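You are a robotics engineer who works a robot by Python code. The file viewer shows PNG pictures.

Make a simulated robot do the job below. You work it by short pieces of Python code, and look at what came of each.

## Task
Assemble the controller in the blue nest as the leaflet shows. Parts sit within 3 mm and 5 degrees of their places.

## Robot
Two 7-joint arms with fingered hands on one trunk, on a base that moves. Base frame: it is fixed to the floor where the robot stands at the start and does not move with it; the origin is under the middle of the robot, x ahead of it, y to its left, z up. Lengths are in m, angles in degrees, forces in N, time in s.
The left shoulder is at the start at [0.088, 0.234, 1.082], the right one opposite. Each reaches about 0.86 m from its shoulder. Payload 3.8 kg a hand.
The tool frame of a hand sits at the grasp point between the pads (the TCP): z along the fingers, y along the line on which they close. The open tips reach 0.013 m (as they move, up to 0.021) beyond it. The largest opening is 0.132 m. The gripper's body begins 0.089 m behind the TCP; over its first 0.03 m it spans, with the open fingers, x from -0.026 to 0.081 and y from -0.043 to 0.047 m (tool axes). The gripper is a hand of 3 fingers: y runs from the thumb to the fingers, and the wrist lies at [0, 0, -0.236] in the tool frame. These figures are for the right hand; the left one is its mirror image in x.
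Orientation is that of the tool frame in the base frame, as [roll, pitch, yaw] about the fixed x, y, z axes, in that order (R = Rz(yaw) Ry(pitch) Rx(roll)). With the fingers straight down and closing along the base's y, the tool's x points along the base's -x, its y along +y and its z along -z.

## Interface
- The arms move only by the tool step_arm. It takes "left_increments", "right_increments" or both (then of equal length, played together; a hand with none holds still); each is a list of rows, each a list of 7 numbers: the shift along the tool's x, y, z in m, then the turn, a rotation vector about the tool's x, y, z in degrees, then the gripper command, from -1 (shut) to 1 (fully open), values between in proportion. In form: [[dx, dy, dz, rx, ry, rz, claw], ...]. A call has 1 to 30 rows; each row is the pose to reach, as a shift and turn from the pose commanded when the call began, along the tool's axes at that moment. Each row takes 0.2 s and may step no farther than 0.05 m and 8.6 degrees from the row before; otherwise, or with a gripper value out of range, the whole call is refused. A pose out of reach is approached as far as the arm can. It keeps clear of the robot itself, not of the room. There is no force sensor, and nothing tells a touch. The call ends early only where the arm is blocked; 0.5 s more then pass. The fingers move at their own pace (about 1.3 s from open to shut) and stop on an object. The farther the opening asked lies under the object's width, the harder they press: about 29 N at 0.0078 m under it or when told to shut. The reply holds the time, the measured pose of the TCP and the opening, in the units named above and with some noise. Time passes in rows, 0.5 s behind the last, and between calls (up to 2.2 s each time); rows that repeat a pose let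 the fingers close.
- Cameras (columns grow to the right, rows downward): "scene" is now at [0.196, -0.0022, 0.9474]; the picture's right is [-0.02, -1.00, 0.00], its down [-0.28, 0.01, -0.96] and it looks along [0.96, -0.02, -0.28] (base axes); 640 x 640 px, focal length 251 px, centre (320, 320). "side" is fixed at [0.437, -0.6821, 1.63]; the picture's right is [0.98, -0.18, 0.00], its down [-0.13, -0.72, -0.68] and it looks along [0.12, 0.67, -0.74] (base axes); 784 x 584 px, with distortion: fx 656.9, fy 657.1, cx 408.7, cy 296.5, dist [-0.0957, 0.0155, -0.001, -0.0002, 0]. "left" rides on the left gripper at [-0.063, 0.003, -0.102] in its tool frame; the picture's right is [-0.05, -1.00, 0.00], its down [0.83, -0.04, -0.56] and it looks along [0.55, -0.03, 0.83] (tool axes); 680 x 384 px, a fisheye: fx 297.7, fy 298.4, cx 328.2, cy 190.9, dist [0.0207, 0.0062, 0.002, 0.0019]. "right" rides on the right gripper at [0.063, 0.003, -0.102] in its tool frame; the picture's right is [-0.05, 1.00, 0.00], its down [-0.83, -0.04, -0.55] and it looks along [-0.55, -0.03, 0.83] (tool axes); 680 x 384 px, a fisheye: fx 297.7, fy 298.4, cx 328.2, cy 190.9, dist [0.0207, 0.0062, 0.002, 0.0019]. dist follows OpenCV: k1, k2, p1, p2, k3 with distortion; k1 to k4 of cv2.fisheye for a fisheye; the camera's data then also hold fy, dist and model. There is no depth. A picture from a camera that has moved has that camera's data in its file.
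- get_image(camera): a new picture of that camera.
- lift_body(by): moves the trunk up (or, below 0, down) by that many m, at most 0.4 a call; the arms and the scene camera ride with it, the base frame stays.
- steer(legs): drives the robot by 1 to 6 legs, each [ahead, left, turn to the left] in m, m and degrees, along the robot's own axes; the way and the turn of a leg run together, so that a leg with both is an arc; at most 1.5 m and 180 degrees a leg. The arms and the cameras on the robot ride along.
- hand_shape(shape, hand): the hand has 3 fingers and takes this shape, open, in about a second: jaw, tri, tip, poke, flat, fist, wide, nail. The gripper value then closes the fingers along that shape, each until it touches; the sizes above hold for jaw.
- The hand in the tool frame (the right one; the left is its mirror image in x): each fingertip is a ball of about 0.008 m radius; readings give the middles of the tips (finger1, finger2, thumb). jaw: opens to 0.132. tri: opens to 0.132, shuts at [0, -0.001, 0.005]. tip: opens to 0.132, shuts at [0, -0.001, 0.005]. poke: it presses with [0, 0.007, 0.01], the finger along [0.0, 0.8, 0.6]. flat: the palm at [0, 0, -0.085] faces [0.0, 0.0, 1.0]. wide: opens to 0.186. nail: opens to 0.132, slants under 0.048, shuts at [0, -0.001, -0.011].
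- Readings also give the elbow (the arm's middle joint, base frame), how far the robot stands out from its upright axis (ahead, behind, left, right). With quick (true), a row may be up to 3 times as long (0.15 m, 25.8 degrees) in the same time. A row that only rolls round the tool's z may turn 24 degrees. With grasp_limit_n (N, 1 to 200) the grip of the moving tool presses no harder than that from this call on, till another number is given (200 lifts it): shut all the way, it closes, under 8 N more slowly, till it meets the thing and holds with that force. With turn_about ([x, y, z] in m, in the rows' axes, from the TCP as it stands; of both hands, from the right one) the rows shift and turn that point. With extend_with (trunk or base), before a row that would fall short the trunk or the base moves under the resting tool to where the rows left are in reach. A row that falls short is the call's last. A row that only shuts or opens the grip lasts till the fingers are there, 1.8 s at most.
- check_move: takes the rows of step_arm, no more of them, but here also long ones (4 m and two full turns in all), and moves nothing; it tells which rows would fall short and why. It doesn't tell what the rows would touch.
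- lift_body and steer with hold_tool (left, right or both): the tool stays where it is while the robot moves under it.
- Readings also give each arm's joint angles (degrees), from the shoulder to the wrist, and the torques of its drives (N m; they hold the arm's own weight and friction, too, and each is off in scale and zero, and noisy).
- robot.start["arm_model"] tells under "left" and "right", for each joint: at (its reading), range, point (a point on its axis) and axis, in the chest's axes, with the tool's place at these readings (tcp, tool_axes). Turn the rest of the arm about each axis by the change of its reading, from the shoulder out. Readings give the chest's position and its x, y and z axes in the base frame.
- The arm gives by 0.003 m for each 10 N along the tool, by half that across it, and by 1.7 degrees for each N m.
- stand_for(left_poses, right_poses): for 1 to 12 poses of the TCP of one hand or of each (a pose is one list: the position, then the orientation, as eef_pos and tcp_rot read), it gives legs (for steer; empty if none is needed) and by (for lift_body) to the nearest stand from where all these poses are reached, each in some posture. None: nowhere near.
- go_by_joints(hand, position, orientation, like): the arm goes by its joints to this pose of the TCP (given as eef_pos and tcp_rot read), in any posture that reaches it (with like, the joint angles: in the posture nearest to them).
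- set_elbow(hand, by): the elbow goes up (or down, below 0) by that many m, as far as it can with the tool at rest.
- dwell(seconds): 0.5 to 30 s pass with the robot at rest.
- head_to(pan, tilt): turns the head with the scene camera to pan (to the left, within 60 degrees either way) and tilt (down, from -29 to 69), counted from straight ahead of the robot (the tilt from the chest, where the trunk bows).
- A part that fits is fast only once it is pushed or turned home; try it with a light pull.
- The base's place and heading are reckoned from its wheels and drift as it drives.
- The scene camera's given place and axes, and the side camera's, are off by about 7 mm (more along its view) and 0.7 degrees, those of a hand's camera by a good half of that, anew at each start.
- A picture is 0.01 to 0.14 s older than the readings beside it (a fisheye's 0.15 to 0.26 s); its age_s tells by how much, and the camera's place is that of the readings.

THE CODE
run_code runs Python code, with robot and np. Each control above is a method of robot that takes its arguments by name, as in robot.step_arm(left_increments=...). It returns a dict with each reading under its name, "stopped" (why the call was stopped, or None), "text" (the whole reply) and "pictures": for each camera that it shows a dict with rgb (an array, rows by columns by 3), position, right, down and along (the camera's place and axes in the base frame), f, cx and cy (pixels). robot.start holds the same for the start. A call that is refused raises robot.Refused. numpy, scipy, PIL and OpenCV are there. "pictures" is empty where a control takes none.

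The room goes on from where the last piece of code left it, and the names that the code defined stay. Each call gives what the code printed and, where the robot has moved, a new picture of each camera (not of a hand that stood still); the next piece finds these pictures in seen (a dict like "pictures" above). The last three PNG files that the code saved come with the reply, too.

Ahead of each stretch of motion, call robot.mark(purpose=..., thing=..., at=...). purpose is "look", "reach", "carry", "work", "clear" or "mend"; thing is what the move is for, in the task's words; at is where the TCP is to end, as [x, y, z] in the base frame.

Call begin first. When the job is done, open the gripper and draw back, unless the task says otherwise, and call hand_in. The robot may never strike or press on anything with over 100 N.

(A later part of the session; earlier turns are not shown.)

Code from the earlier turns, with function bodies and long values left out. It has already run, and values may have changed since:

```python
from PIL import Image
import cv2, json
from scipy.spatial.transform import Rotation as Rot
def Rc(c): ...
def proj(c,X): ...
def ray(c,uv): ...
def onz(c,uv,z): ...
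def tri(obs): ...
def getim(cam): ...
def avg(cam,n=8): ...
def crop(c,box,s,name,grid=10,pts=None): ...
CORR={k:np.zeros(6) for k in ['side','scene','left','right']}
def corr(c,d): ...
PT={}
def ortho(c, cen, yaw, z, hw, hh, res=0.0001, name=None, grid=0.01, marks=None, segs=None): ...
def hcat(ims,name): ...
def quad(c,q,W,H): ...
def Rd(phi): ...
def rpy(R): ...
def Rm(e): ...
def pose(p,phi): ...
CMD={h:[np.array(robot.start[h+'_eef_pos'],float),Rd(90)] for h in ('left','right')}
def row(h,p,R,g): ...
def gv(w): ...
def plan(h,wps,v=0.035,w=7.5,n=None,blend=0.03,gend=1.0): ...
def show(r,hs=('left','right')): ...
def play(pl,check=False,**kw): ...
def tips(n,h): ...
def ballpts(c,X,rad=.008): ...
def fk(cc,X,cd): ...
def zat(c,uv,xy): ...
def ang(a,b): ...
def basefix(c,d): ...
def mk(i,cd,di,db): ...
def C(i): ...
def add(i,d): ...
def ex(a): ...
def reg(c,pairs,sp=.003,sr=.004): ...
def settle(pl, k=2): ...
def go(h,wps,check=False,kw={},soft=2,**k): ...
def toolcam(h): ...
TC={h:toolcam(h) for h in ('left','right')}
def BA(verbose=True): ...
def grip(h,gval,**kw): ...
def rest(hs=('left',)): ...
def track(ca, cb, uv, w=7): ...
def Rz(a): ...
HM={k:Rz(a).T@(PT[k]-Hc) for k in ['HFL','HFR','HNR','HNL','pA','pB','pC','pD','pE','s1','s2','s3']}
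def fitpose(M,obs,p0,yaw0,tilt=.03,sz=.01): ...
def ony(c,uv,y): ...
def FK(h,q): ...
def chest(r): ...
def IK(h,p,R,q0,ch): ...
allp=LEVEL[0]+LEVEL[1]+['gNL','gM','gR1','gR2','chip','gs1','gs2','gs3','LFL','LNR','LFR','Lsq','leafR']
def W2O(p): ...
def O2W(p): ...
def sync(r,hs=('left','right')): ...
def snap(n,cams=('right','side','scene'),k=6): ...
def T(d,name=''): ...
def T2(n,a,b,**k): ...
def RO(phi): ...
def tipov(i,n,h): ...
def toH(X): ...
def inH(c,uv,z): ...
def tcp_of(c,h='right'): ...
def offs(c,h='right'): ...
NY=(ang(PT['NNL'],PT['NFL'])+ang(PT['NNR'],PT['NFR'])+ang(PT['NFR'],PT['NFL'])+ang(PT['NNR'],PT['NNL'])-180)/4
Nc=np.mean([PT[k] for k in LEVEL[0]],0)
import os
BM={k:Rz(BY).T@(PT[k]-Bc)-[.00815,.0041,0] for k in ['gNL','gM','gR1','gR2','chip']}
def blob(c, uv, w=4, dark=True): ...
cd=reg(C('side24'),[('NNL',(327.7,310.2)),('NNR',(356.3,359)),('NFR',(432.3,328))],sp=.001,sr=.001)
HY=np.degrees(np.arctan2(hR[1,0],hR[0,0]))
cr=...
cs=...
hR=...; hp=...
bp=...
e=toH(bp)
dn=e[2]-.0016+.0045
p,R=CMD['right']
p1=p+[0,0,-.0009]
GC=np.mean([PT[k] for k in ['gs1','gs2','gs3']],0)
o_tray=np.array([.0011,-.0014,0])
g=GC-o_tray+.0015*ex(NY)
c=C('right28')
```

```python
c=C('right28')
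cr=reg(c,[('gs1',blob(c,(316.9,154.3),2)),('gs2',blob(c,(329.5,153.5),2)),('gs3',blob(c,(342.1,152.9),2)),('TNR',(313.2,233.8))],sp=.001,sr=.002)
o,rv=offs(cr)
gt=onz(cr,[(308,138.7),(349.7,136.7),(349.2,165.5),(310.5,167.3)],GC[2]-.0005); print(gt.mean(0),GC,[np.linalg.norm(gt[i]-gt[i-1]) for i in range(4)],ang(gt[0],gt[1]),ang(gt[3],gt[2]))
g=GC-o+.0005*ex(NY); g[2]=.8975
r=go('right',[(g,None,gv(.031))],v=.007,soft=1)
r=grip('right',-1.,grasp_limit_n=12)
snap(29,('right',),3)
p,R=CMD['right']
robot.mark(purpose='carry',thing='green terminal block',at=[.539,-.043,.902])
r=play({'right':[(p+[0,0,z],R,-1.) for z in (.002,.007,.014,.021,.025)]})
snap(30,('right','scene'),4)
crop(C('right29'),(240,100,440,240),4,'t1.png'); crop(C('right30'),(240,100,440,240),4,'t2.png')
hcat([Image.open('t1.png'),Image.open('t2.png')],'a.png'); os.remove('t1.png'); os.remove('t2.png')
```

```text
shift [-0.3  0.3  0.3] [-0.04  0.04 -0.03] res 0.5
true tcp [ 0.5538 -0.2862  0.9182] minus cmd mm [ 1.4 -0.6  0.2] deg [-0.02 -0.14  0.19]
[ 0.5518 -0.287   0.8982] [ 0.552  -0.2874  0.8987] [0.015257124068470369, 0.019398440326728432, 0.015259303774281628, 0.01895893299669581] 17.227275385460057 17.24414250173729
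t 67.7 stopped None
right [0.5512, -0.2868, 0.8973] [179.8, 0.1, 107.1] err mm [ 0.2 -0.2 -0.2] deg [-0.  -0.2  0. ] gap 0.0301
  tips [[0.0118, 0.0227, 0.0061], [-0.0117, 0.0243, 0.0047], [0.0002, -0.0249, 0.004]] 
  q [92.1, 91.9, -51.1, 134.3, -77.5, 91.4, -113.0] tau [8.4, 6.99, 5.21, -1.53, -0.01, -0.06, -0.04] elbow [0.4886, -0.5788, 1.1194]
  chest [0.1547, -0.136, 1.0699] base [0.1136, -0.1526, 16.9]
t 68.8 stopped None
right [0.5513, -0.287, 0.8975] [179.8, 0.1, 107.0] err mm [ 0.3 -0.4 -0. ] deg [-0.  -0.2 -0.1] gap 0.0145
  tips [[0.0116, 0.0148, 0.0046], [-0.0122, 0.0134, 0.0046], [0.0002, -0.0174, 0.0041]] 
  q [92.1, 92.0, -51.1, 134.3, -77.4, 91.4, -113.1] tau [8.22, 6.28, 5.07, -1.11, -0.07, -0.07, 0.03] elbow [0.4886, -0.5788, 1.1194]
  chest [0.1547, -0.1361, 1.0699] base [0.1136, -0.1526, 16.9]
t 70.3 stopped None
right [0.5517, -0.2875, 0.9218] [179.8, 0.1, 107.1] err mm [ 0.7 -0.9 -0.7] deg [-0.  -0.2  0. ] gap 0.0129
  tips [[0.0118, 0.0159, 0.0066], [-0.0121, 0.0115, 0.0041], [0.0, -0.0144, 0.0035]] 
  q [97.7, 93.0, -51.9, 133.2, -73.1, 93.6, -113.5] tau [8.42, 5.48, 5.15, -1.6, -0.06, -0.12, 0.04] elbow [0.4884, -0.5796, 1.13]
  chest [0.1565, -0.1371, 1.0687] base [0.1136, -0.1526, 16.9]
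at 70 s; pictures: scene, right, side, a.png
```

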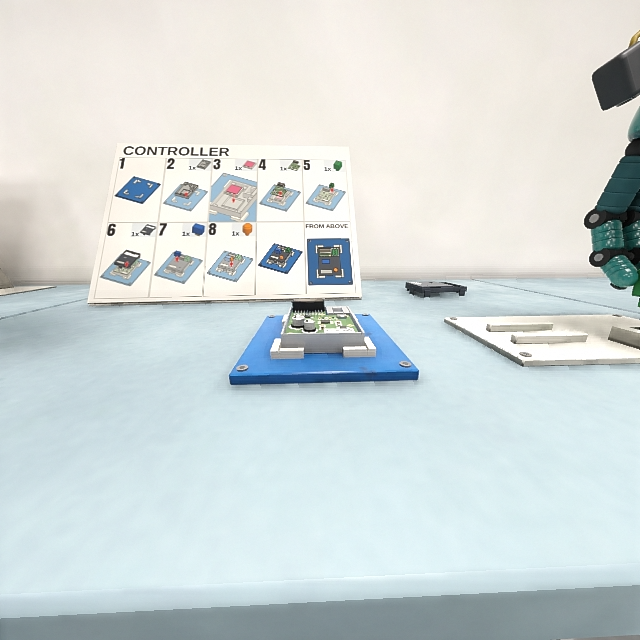

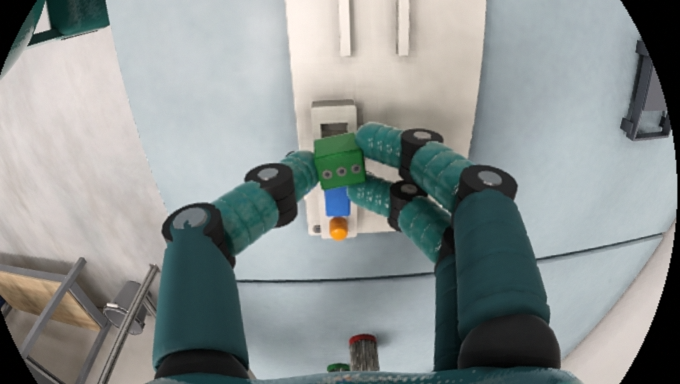

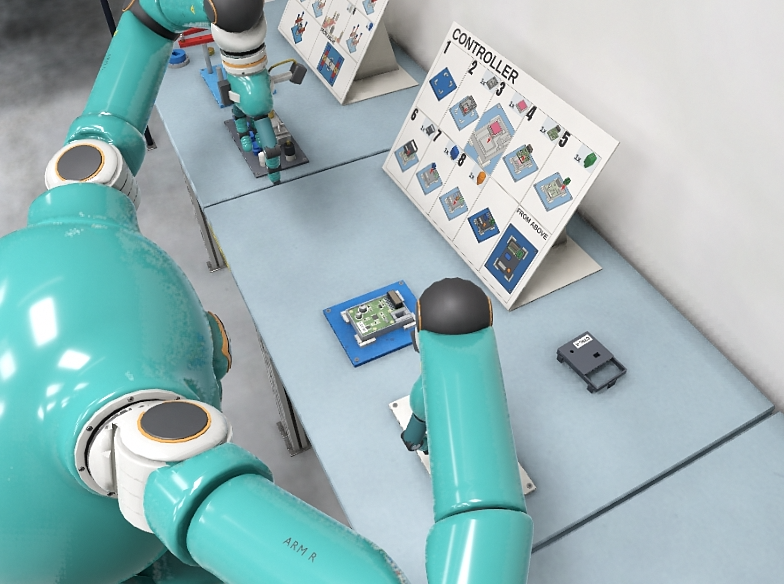

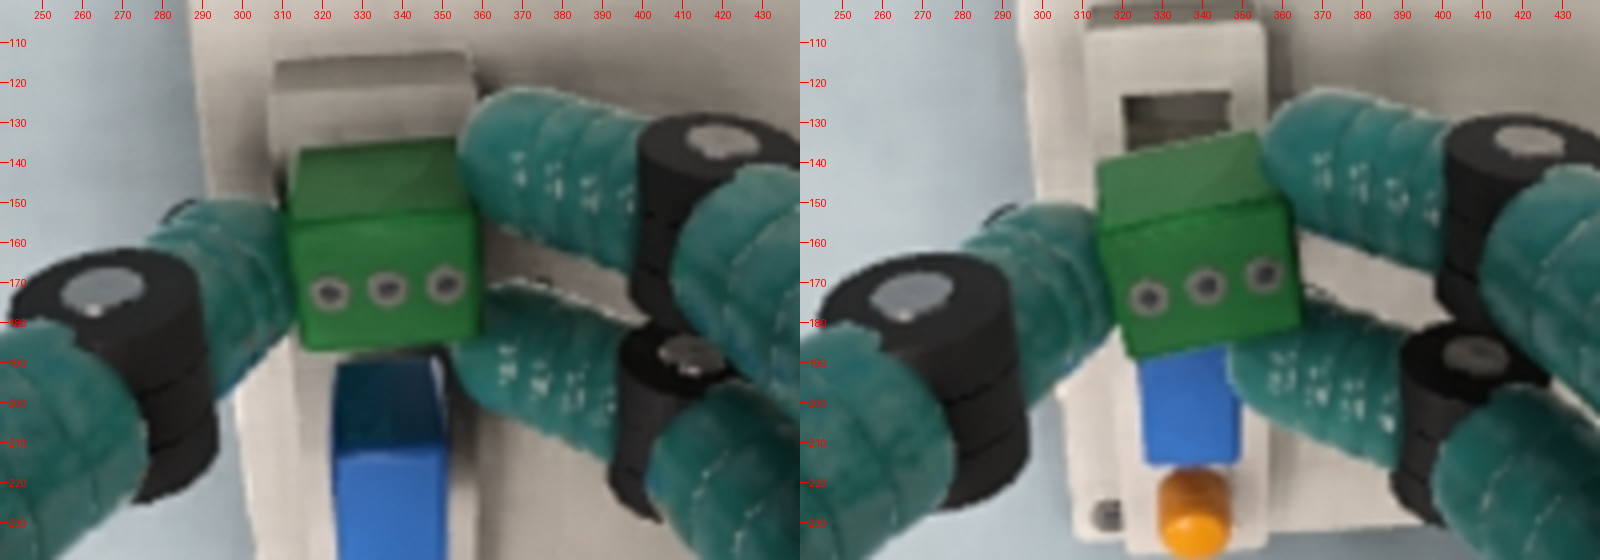

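```python
tc=corr(TC['right'],CORR['right'])
def green_in_tool(c,u0):
    u=[blob(c,x,2) for x in u0]; P=onz(tc,u,-.001)
    # scale from the screw pitch gives the height
    z=tc['position'][2]+(-.001-tc['position'][2])*np.linalg.norm(PT['gs3']-PT['gs1'])/np.linalg.norm(P[2]-P[0])
    print('screws',np.round(u,1).tolist(),'centre',np.round(P.mean(0)*1000,1),'yaw',np.degrees(np.arctan2(P[2,0]-P[0,0],P[2,1]-P[0,1])),'z by scale',z); return u
u=green_in_tool(C('right29'),[(322,172.7),(336.5,171.5),(351,170.4)])
u=green_in_tool(C('right30'),[(326.7,173.8),(341.2,170.8),(355.5,168)])
snap(31,('right',),3)
u=green_in_tool(C('right31'),u)
crop(C('right31'),(240,100,440,240),6,'a.png')
```

```text
screws [[321.9, 172.7], [336.9, 171.5], [351.4, 170.5]] centre [ 1.2  0.8 -1. ] yaw 1.9776881435478884 z by scale -0.002845593413370373
screws [[327.1, 174.0], [341.9, 170.8], [356.5, 167.7]] centre [ 1.4  2.9 -1. ] yaw 11.013514560946934 z by scale -0.004712341357610381
screws [[327.1, 174.1], [341.9, 170.9], [356.5, 167.8]] centre [ 1.3  2.9 -1. ] yaw 10.927056269889665 z by scale -0.004498311988482023
at 70 s; pictures: a.png
```

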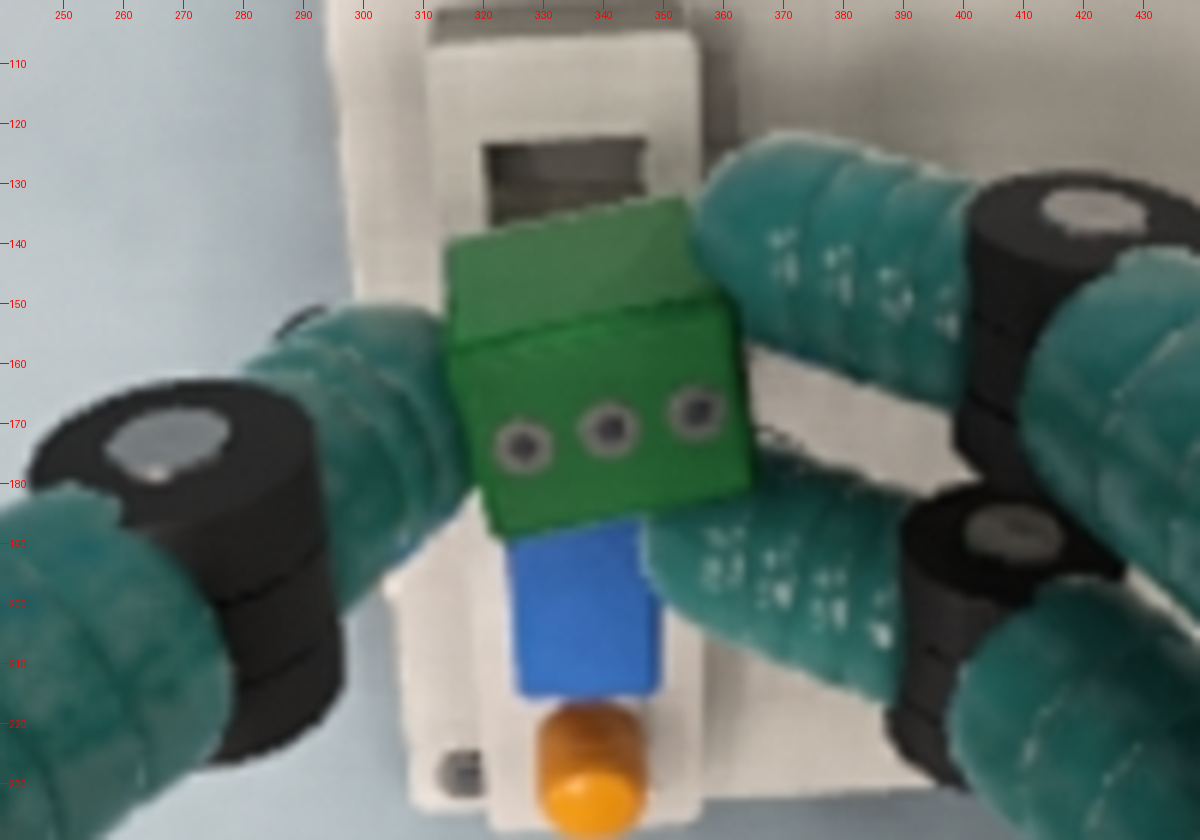

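```python
p,R=CMD['right']
r=play({'right':[(p,R,-1.)]},grasp_limit_n=8)
snap(32,('right',),3)
u=green_in_tool(C('right32'),u)
crop(C('right32'),(240,100,440,240),6,'a.png')
```

```text
t 71.0 stopped None
right [0.5516, -0.2875, 0.9213] [179.8, 0.1, 107.1] err mm [ 0.6 -0.9 -1.2] deg [-0.  -0.2  0. ] gap 0.0125
  tips [[0.0118, 0.0159, 0.0066], [-0.0121, 0.012, 0.0046], [0.0, -0.0144, 0.0035]] 
  q [97.7, 93.0, -51.9, 133.2, -73.2, 93.6, -113.5] tau [8.55, 5.3, 5.21, -1.86, 0.0, -0.04, 0.0] elbow [0.4884, -0.5796, 1.13]
  chest [0.1565, -0.1371, 1.0687] base [0.1136, -0.1526, 16.9]
screws [[327.1, 173.9], [341.7, 171.0], [356.2, 167.9]] centre [ 1.3  2.8 -1. ] yaw 10.627810813946523 z by scale -0.003616695224262584
at 71 s; pictures: scene, side, a.png
```

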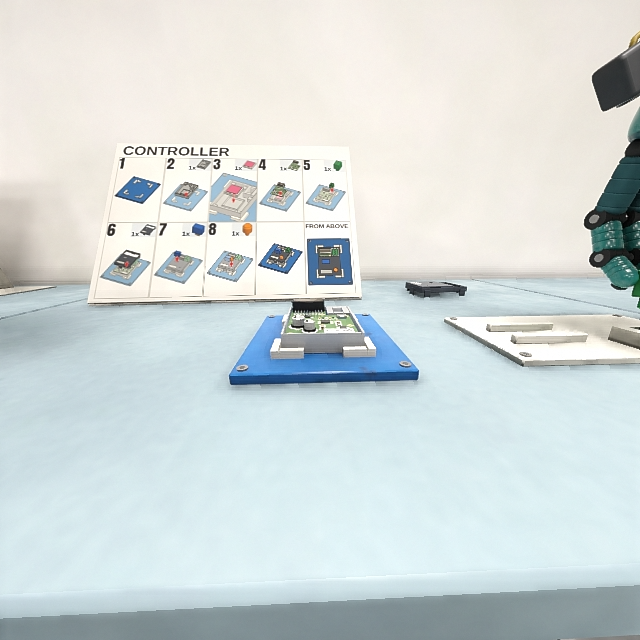

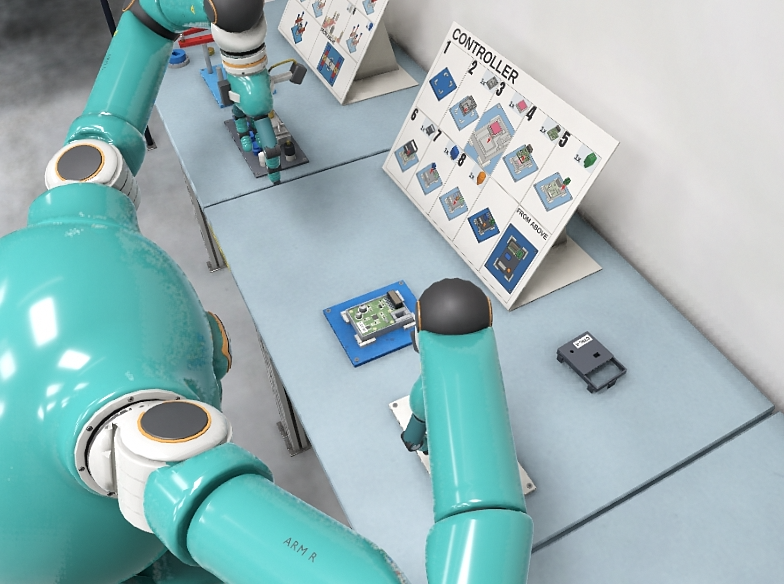

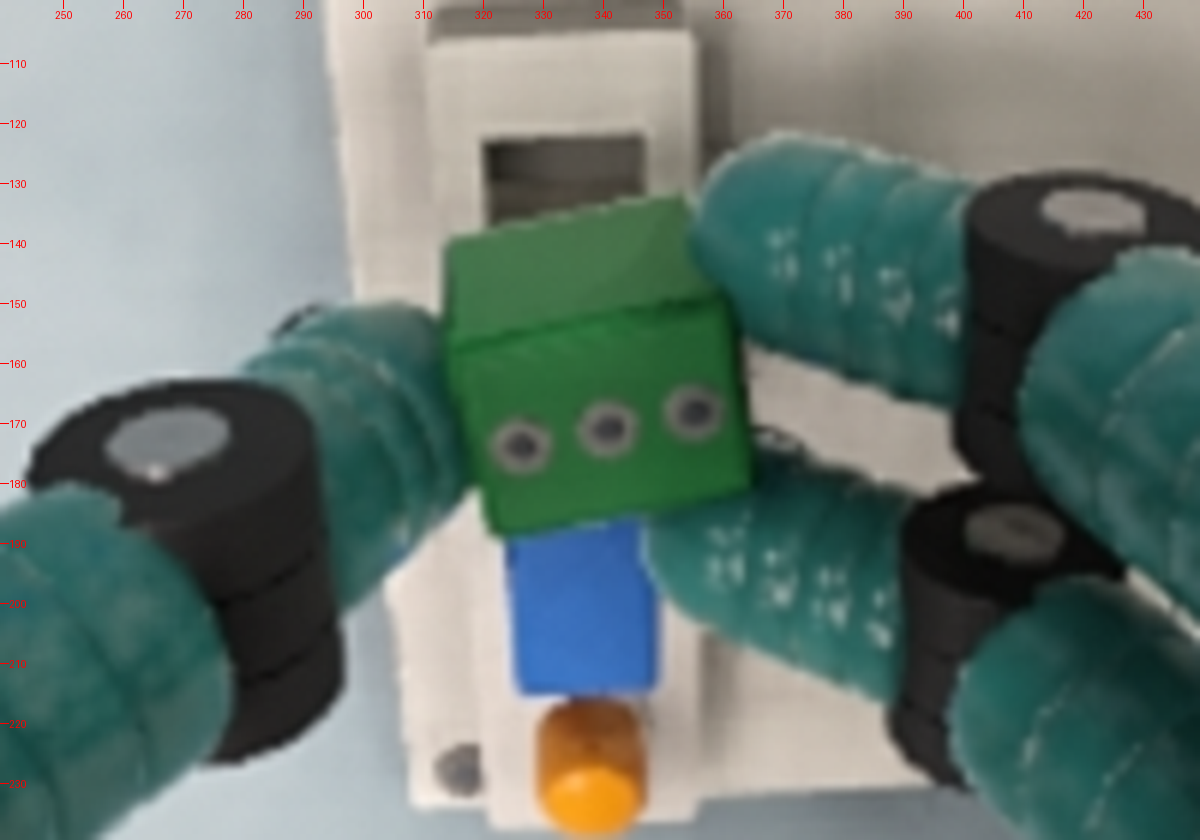

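```python
SOCK=np.array([.0266,-.017,0])
hp_now=hp-Rz(HY)@[.0007,0,0]
R=RO(HY-10.6); o_nest=np.array([.0007,-.002,0])
g=hp_now+Rz(HY)@SOCK-R@[.0013,.0028,0]-o_nest; g[2]=.9185
p=CMD['right'][0]
robot.mark(purpose='carry',thing='green terminal block',at=[g[0],g[1],.9025])
r=go('right',[(np.r_[(p*.08+g*.92)[:2],.924],R,None),(g,None,None)],v=.028,blend=.008)
rest(['right']); snap(33)
c=C('right33')
crop(c,(240,90,440,250),7,'a.png')
crop(C('scene33'),(290,250,390,350),11,'b.png')
crop(C('side33'),(360,275,435,345),15,'c.png')
```

```text
t 73.8 stopped None
right [0.5336, -0.044, 0.9192] [-179.9, 0.1, 96.2] err mm [-1.2 -0.5  0.7] deg [-0.1  0.1  0.3] gap 0.0124
  tips [[0.0118, 0.0159, 0.0066], [-0.0125, 0.0128, 0.0046], [0.0, -0.0144, 0.0035]] 
  q [114.1, 44.6, -62.7, 108.5, -83.0, 100.2, -79.2] tau [15.72, 3.95, 6.37, -0.92, -0.04, -0.08, 0.0] elbow [0.5932, -0.3348, 1.0987]
  chest [0.1564, -0.1371, 1.0691] base [0.1136, -0.1526, 16.9]
t 74.3 stopped None
right [0.5336, -0.044, 0.9194] [-179.9, 0.1, 96.2] err mm [-1.2 -0.5  0.9] deg [-0.1  0.1  0.3] gap 0.0124
  tips [[0.0118, 0.0159, 0.0066], [-0.0125, 0.0128, 0.0046], [0.0, -0.0144, 0.0035]] 
  q [114.1, 44.6, -62.7, 108.5, -83.0, 100.2, -79.2] tau [15.36, 4.81, 6.39, -0.63, -0.02, -0.03, -0.01] elbow [0.5954, -0.3316, 1.1013]
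  chest [0.1564, -0.1371, 1.0691] base [0.1136, -0.1526, 16.9]
at 74 s; pictures: scene, right, side, a.png, b.png, c.png
```

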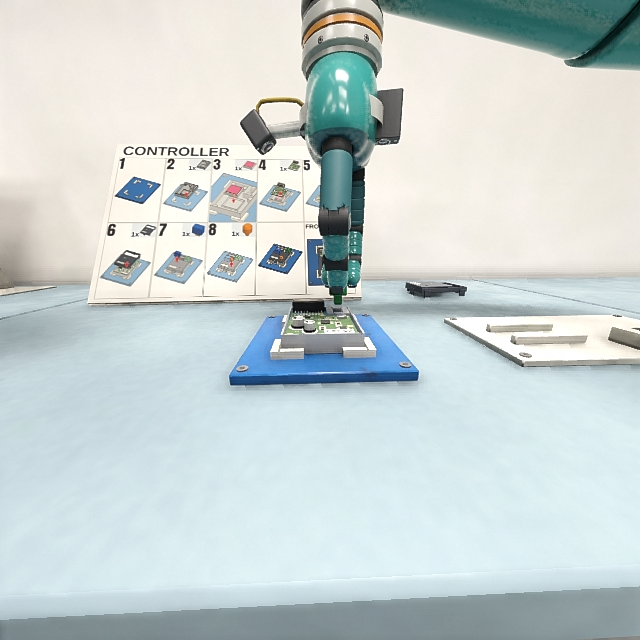

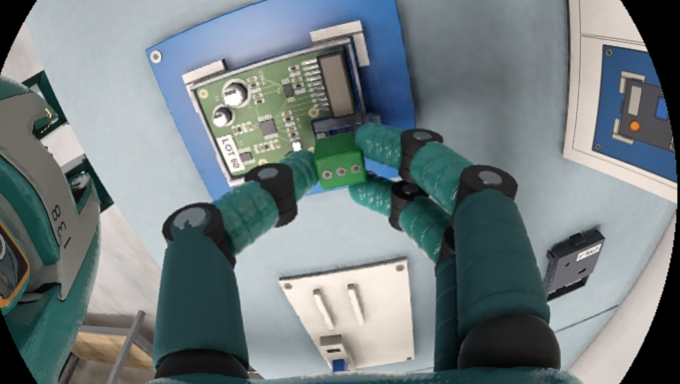

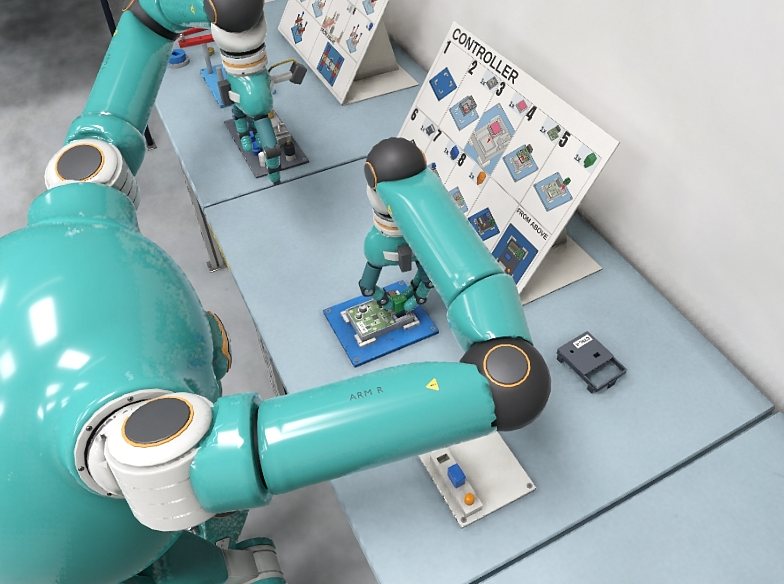

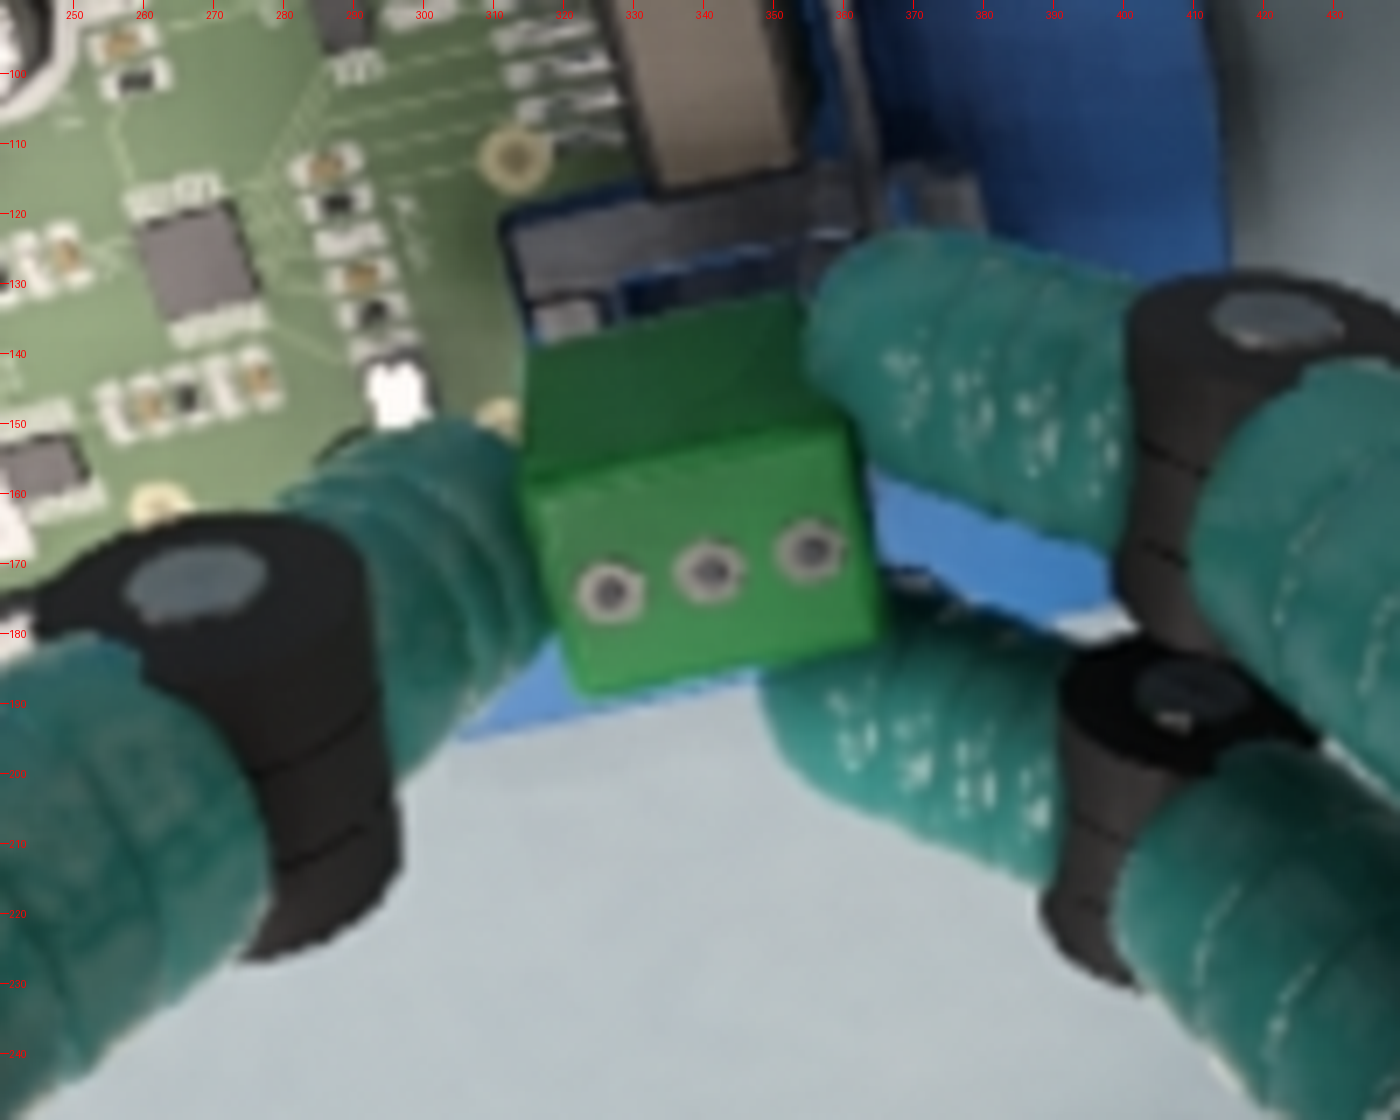

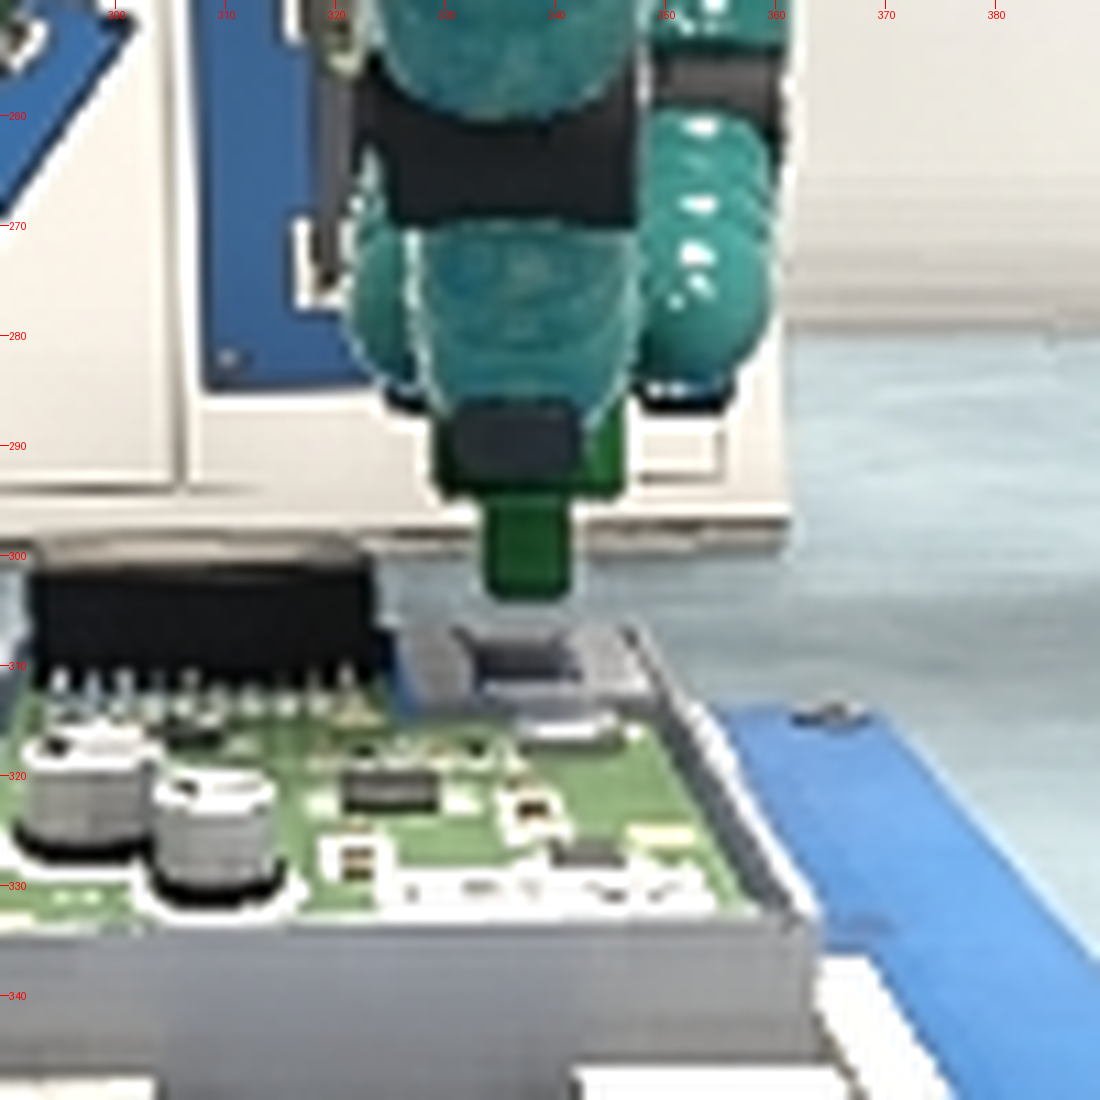

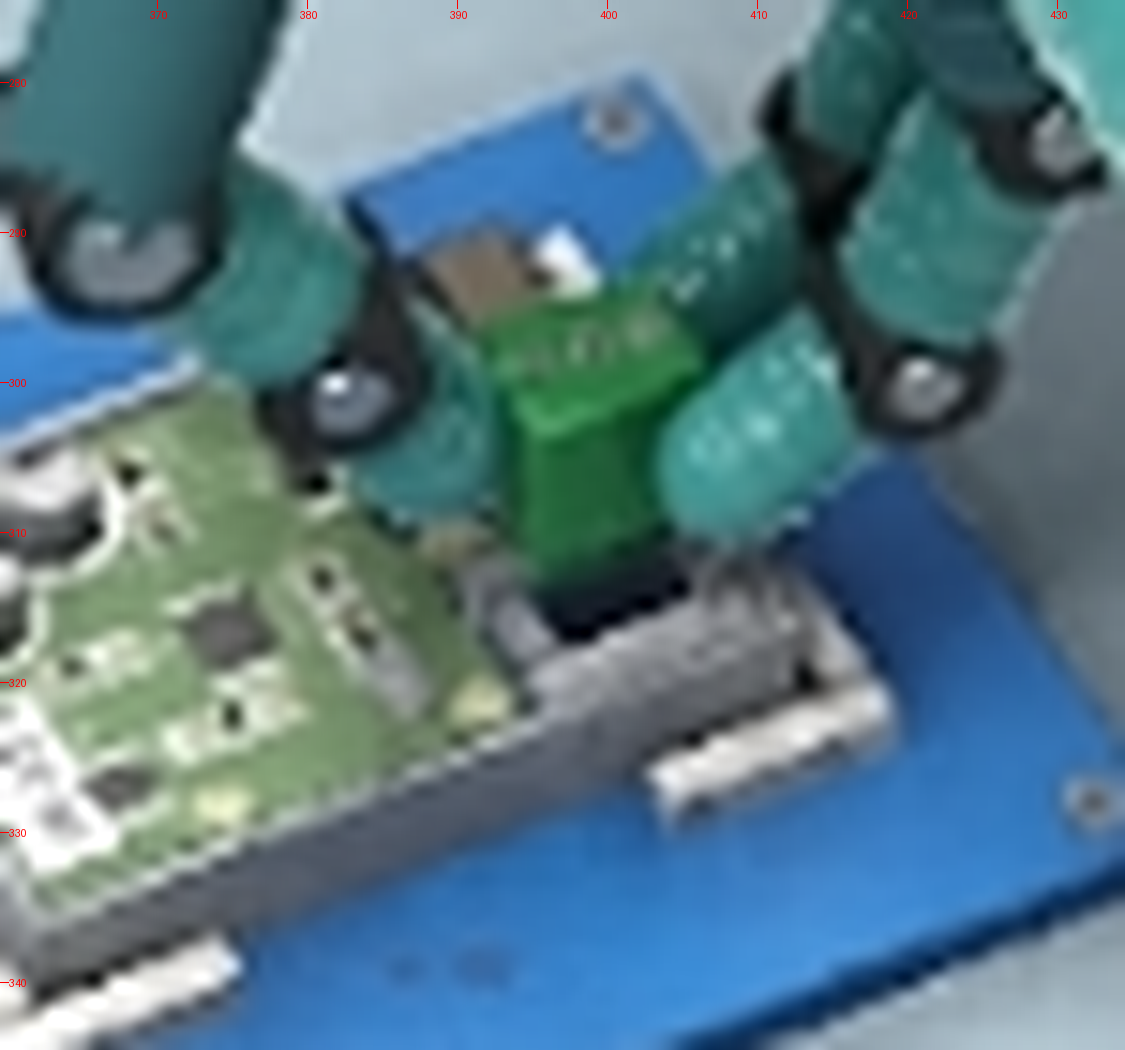

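```python
c=C('right33')
crop(c,(140,0,420,200),5,'a.png')
cr=reg(c,[('NNL',blob(c,(155.7,57),3)),('bFL',(360.3,19.8)),('bFLe',(309.7,33.3))],sr=.002,sp=.001)
cs=reg(C('scene33'),[('NNL',blob(C('scene33'),(241.8,367.7),2)),('NNR',blob(C('scene33'),(404.8,364),2))],sp=.001,sr=.002)
# board as the reference close to the socket
bp,bR=fitpose(BM,[(cr,'gM',blob(c,(313,112.3),2)),(cr,'gNL',blob(c,(202.7,93.3),2)),(cr,'chip',(268,126.3)),(cd,'gR1',(391.6,321.6)),(cd,'gR2',(374.3,328.4)),(cd,'chip',(374.8,316.6))],Nc+[0,0,.011],17,tilt=.003)
print('board rel nest',Rz(NY).T@(bp-Nc)*1000)
ga,gb,gh=.00965,.0076,.0195; sp=np.linalg.norm(PT['gs3']-PT['gs1'])/2
gp,gR=fitpose({},[(cr,[-sp,0,.0003],(326.7,174.2)),(cr,[0,0,.0003],(341,171.2)),(cr,[sp,0,.0003],(355.3,168.2)),(cr,[-ga,gb,-gh],(314.6,139.2)),(cr,[ga,gb,-gh],(352.8,131.3)),
 (cs,[-ga,gb,-gh],(328.8,295)),(cs,[-ga,-gb,-gh],(346.3,295)),(cd,[0,0,0],(398.7,297.6)),(cd,[-ga,-gb,-gh],(395.5,314))],g+[0,0,.002],17,tilt=.1)
print('s1,s2 seen',Rz(HY).T@(onz(cr,[(311.8,121.3)],hp[2])[0]-hp)*1000, HM['s1']*1000)
for z in (0,-gh,-gh-.009): print(z,np.round(toH(gp+gR@[0,0,z])*1000,1))
print('hole in scene',inH(cs,[(332.5,311.4),(342.3,311.4)],0),'stem z',zat(cs,(337.4,304.2),gp+gR@[-.007,0,-.028])-hp[2])
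```

```text
shift [ 0.8 -0.2 -0.2] [-0.01  0.03  0.01] res 1.1
shift [-1.  -0.5  1.3] [ 0.03 -0.02 -0.18] res 1.3
pos [ 0.5072 -0.0346  0.8812] tilt [0.01 0.  ] yaw 16.90 res px [ 0.  -0.3  0.2 -0.1 -0.   0.5 -0.1 -0.1 -0.2 -0.1 -0.2  0.2]
board rel nest [-0.7763  0.9105 12.6127]
pos [ 0.5374 -0.0436  0.9197] tilt [-0.9   2.63] yaw 16.65 res px [-0.   0.2 -0.  -0.1 -0.  -0.3 -1.3  1.5  1.7 -0.2 -0.1  1.1 -1.1  0.9  0.1  0.2 -0.7 -1.7]
s1,s2 seen [14.0019 -5.4024  0.    ] [14.2564 -6.7586 -0.1332]
0 [ 25.3 -16.4  35.9]
-0.0195 [ 24.4 -16.5  16.4]
-0.028499999999999998 [ 23.9 -16.5   7.5]
hole in scene [[ 24.0137 -13.1494   0.    ]
 [ 23.4911 -22.6436   0.    ]] stem z 0.008746027203521134
at 74 s; pictures: a.png
```

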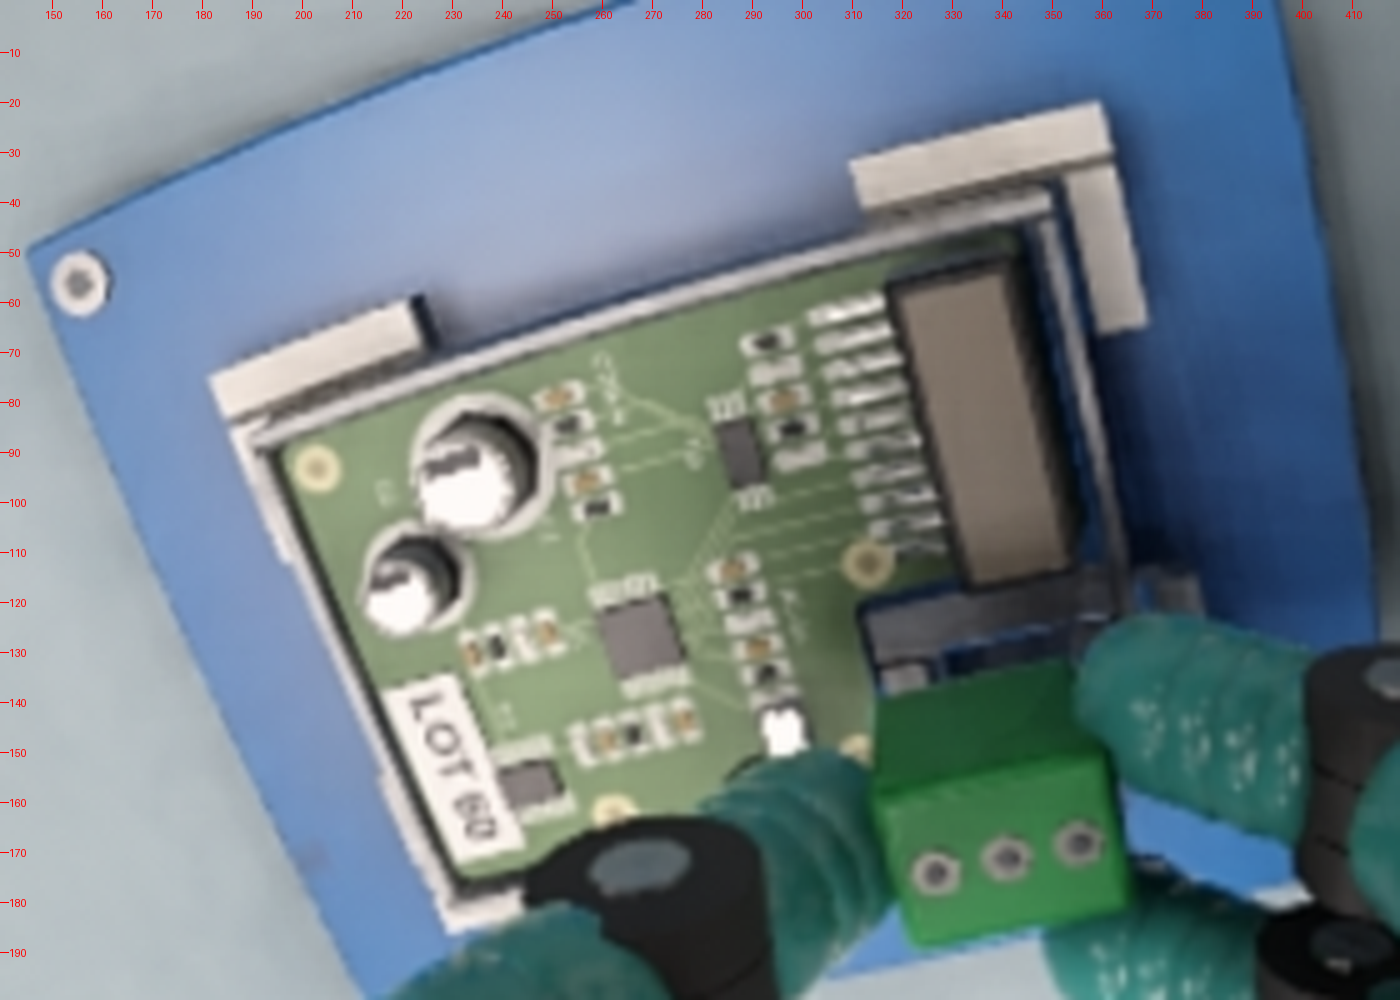

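```python
SU={'NNL':(241.8,368.2),'NNR':(404.8,364.3),'NFL':(271.2,316.2),'NFR':(365,314.6)}
def regscene(i):
    u=track(C('scene24'),C(i),list(SU.values()),w=6)
    return reg(C(i),list(zip(SU,u)),sp=.001,sr=.002)
cs=regscene('scene33')
cr=reg(c,[('NNL',(155.3,56.3)),('bFL',(359.5,19.6)),('bFLe',(309.2,31.8)),('TNL',blob(c,(288,285.5),2)),('TFL',blob(c,(400,267.5),2))],sr=.002,sp=.001)
o,rv=offs(cr)
hu=track(C('scene24'),C('scene33'),[(280.3,345),(363.6,343)],w=4)-[(280.3,345),(363.6,343)]; print(hu)
hp,hR=fitpose(HM,[(cr,'HFL',(189.3,86.3)),(cr,'HFR',(349.3,36.6)),(cr,'s1',(312,121.3)),(cs,'HFL',(280.3,334.5)),(cs,'HNL',(363.8,332.5))],Nc+[0,0,.0148],17,tilt=.002,sz=.0005)
HY=np.degrees(np.arctan2(hR[1,0],hR[0,0])); print('housing rel nest',Rz(NY).T@(hp-Nc)*1000)
bp,bR=fitpose(BM,[(cr,'gM',(313,112.3)),(cr,'gNL',(202.7,93.3)),(cr,'chip',(267.8,126.7)),(cd,'gR1',(391.6,321.6)),(cd,'gR2',(374.3,328.4)),(cd,'chip',(374.8,316.6))],Nc+[0,0,.011],17,tilt=.02)
print('board in housing',toH(bp)*1000)
gp,gR=fitpose({},[(cr,[-sp,0,.0003],(326.7,174.2)),(cr,[0,0,.0003],(341,171.2)),(cr,[sp,0,.0003],(355.3,168.2)),(cr,[-ga,gb,-gh],(314.6,139.2)),(cr,[ga,gb,-gh],(352.8,131.3)),
 (cs,[-ga,gb,-gh],(328.8,295)),(cs,[-ga,-gb,-gh],(346.3,295)),(cd,[0,0,0],(398.7,297.6)),(cd,[-ga,-gb,-gh],(395.5,314))],g+[0,0,.002],17,tilt=.1)
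for z in (0,-gh,-gh-.009): print(z,np.round(toH(gp+gR@[0,0,z])*1000,1))
print('hole in scene',inH(cs,[(332.5,311.4),(342.3,311.4)],0),'stem z',zat(cs,(337.4,304.2),gp+gR@[-.007,0,-.028])-hp[2])
ortho(C('left2'),np.mean([PT[k] for k in ['HFL','HFR','HNR','HNL']],0),(ang(PT['HFL'],PT['HFR'])+ang(PT['HNL'],PT['HNR']))/2,PT['s1'][2],.032,.045,grid=.005,name='a.png')
```

```text
shift [12.4 -1.   0.2] [-6.01 -1.81  3.85] res 90.1
shift [ 1.2 -0.6 -0.1] [ 0.04  0.01 -0.01] res 0.5
true tcp [ 0.5354 -0.0459  0.9181] minus cmd mm [ 0.6 -2.4 -0.4] deg [-0.15  0.17  0.48]
[[ -0.2509  -0.3081]
 [-15.6127 -18.4538]]
pos [ 0.506  -0.0358  0.8741] tilt [ 0.37 -0.33] yaw 15.83 res px [ 4.2 -4.3 -4.2  3.6 -3.5 -3.3 -0.  -3.8  3.5 -7.9]
housing rel nest [-2.2504  0.2092  5.4766]
pos [ 0.5074 -0.0349  0.8815] tilt [ 0.24 -0.01] yaw 16.83 res px [ 0.1 -0.2  0.  -0.  -0.1  0.2 -0.  -0.1 -0.1 -0.1 -0.   0.2]
board in housing [1.6085 0.4696 7.375 ]
pos [ 0.5384 -0.052   0.9042] tilt [15.28  4.97] yaw 11.93 res px [  0.4  -2.4  -1.2  -1.2  -2.8  -0.1   0.5  -5.    0.7  -2.9   5.1 -10.4   4.7  -6.8   1.8  11.4  -0.7   7. ]
0 [ 26.9 -24.4  30. ]
-0.0195 [ 26.6 -19.1  11.3]
-0.028499999999999998 [ 26.4 -16.6   2.6]
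hole in scene [[-11.8455  -7.5857   0.    ]
 [-13.467  -15.1533   0.    ]] stem z -0.005238821434717877
at 74 s; pictures: a.png
```

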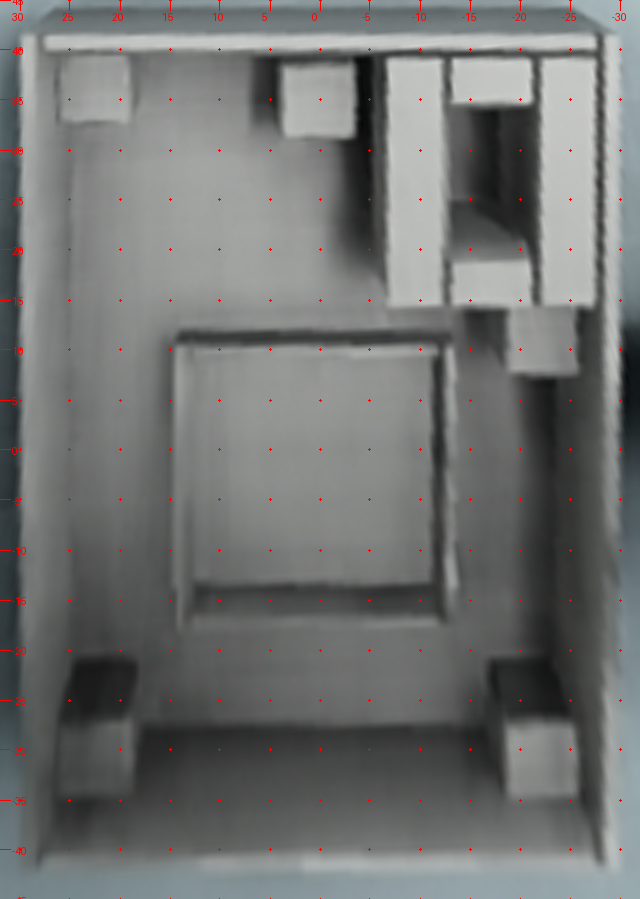

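```python
def track(ca,cb,uv,w=6,s=5):
    a=ca['rgb'].astype(np.float32); b=cb['rgb'].astype(np.float32); out=[]
    for u in uv:
        Tm=cv2.getRectSubPix(cv2.cvtColor(a,cv2.COLOR_RGB2GRAY),(2*w+1,2*w+1),(float(u[0]),float(u[1])))
        c0=np.round(u); S=cv2.getRectSubPix(cv2.cvtColor(b,cv2.COLOR_RGB2GRAY),(2*(w+s)+1,)*2,(float(c0[0]),float(c0[1])))
        M=cv2.matchTemplate(S,Tm,cv2.TM_CCOEFF_NORMED); M=cv2.resize(M,None,fx=10,fy=10,interpolation=cv2.INTER_CUBIC)
        y,x=np.unravel_index(M.argmax(),M.shape); out.append(c0+[(x+.5)/10-.5-s,(y+.5)/10-.5-s])
    return np.array(out)
cs=regscene('scene33')
hp,hR=fitpose(HM,[(cr,'HFL',(189.3,86.3)),(cr,'HFR',(349.3,36.6)),(cr,'s1',(312,121.3)),(cs,'HFL',(280.3,334.5)),(cs,'HNL',(363.8,332.5))],Nc+[0,0,.0148],17,tilt=.002,sz=.0005)
HY=np.degrees(np.arctan2(hR[1,0],hR[0,0])); print('housing rel nest',Rz(NY).T@(hp-Nc)*1000)
print('board in housing',toH(bp)*1000)
gp,gR=fitpose({},[(cr,[-sp,0,.0003],(326.7,174.2)),(cr,[0,0,.0003],(341,171.2)),(cr,[sp,0,.0003],(355.3,168.2)),(cr,[-ga,gb,-gh],(314.6,139.2)),(cr,[ga,gb,-gh],(352.8,131.3)),
 (cs,[-ga,gb,-gh],(328.8,295)),(cs,[-ga,-gb,-gh],(346.3,295)),(cd,[0,0,0],(398.7,297.6)),(cd,[-ga,-gb,-gh],(395.5,314))],g+[0,0,.002],17,tilt=.1)
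for z in (0,-gh,-gh-.009): print(z,np.round(toH(gp+gR@[0,0,z])*1000,1))
print('hole in scene',inH(cs,[(332.5,311.4),(342.3,311.4)],0),'stem z',zat(cs,(337.4,304.2),gp+gR@[-.007,0,-.028])-hp[2])
print('tilt in housing axes',np.degrees(Rot.from_matrix(hR.T@gR).as_rotvec()))
```

```text
shift [ 0.   0.3 -0. ] [-0.01  0.01 -0.  ] res 0.4
pos [ 0.5084 -0.0345  0.8832] tilt [-0.01 -0.02] yaw 17.68 res px [ 0.3  0.5 -0.5  0.5  0.4 -0.3 -0.  -0.3 -1.  -0. ]
housing rel nest [ 0.3786  0.7369 14.6192]
board in housing [-1.0661 -0.1221 -1.7536]
pos [ 0.5378 -0.0442  0.919 ] tilt [0.18 3.13] yaw 15.73 res px [-0.  -0.  -0.1 -0.1 -0.1 -0.1 -1.3  0.8  1.7 -0.4  0.6  0.2 -0.3  0.3  0.4  0.8 -0.7 -1.2]
0 [ 25.1 -18.2  35.8]
-0.0195 [ 24.1 -17.8  16.3]
-0.028499999999999998 [ 23.6 -17.7   7.3]
hole in scene [[ 21.1364 -13.4556   0.    ]
 [ 20.3514 -22.7755   0.    ]] stem z 0.007988744670150538
tilt in housing axes [ 1.0839  2.9672 -1.9502]
at 74 s; pictures: none, as the robot has not moved
```

```python
def retarget(h,pn,Rn,pt,Rt):
    # part is at (pn,Rn), should be at (pt,Rt): the same move applied to the commanded pose
    D=Rt@Rn.T; p,R=CMD[h]; tp=p+o
    return D@(tp-pn)+pt-o,D@R
SOCK=np.array([.0267,-.01715,0])
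tipn=gp+gR@[0,0,-gh-.009]
Rt=Rot.from_rotvec(Rot.from_matrix(Rz(17.2)@gR.T).as_rotvec()*.85).as_matrix()@gR
p1,R1=retarget('right',tipn,gR,hp+hR@(SOCK+[-.0002,0,.0012]),Rt)
print((p1-CMD['right'][0])*1000)
r=go('right',[(p1,R1,None)],v=.003,soft=3)
snap(34)
c=C('right34')
crop(c,(240,90,440,250),7,'a.png')
crop(C('scene34'),(290,250,390,350),11,'b.png')
crop(C('side34'),(360,275,435,345),15,'c.png')
```

```text
[ 1.3779  1.402  -6.1856]
t 75.8 stopped None
right [0.5367, -0.0432, 0.913] [177.4, 0.5, 97.0] err mm [ 0.5 -1.1  0.7] deg [-0.1  0.  -0.1] gap 0.0124
  tips [[0.0118, 0.0159, 0.0066], [-0.0125, 0.0128, 0.0046], [0.0, -0.0144, 0.0035]] 
  q [114.2, 44.2, -63.9, 110.1, -85.9, 99.9, -78.5] tau [15.61, 4.78, 6.5, -0.8, -0.02, 0.01, -0.02] elbow [0.5912, -0.3295, 1.0964]
  chest [0.1564, -0.1372, 1.0691] base [0.1136, -0.1526, 16.9]
at 76 s; pictures: scene, right, side, a.png, b.png, c.png
```

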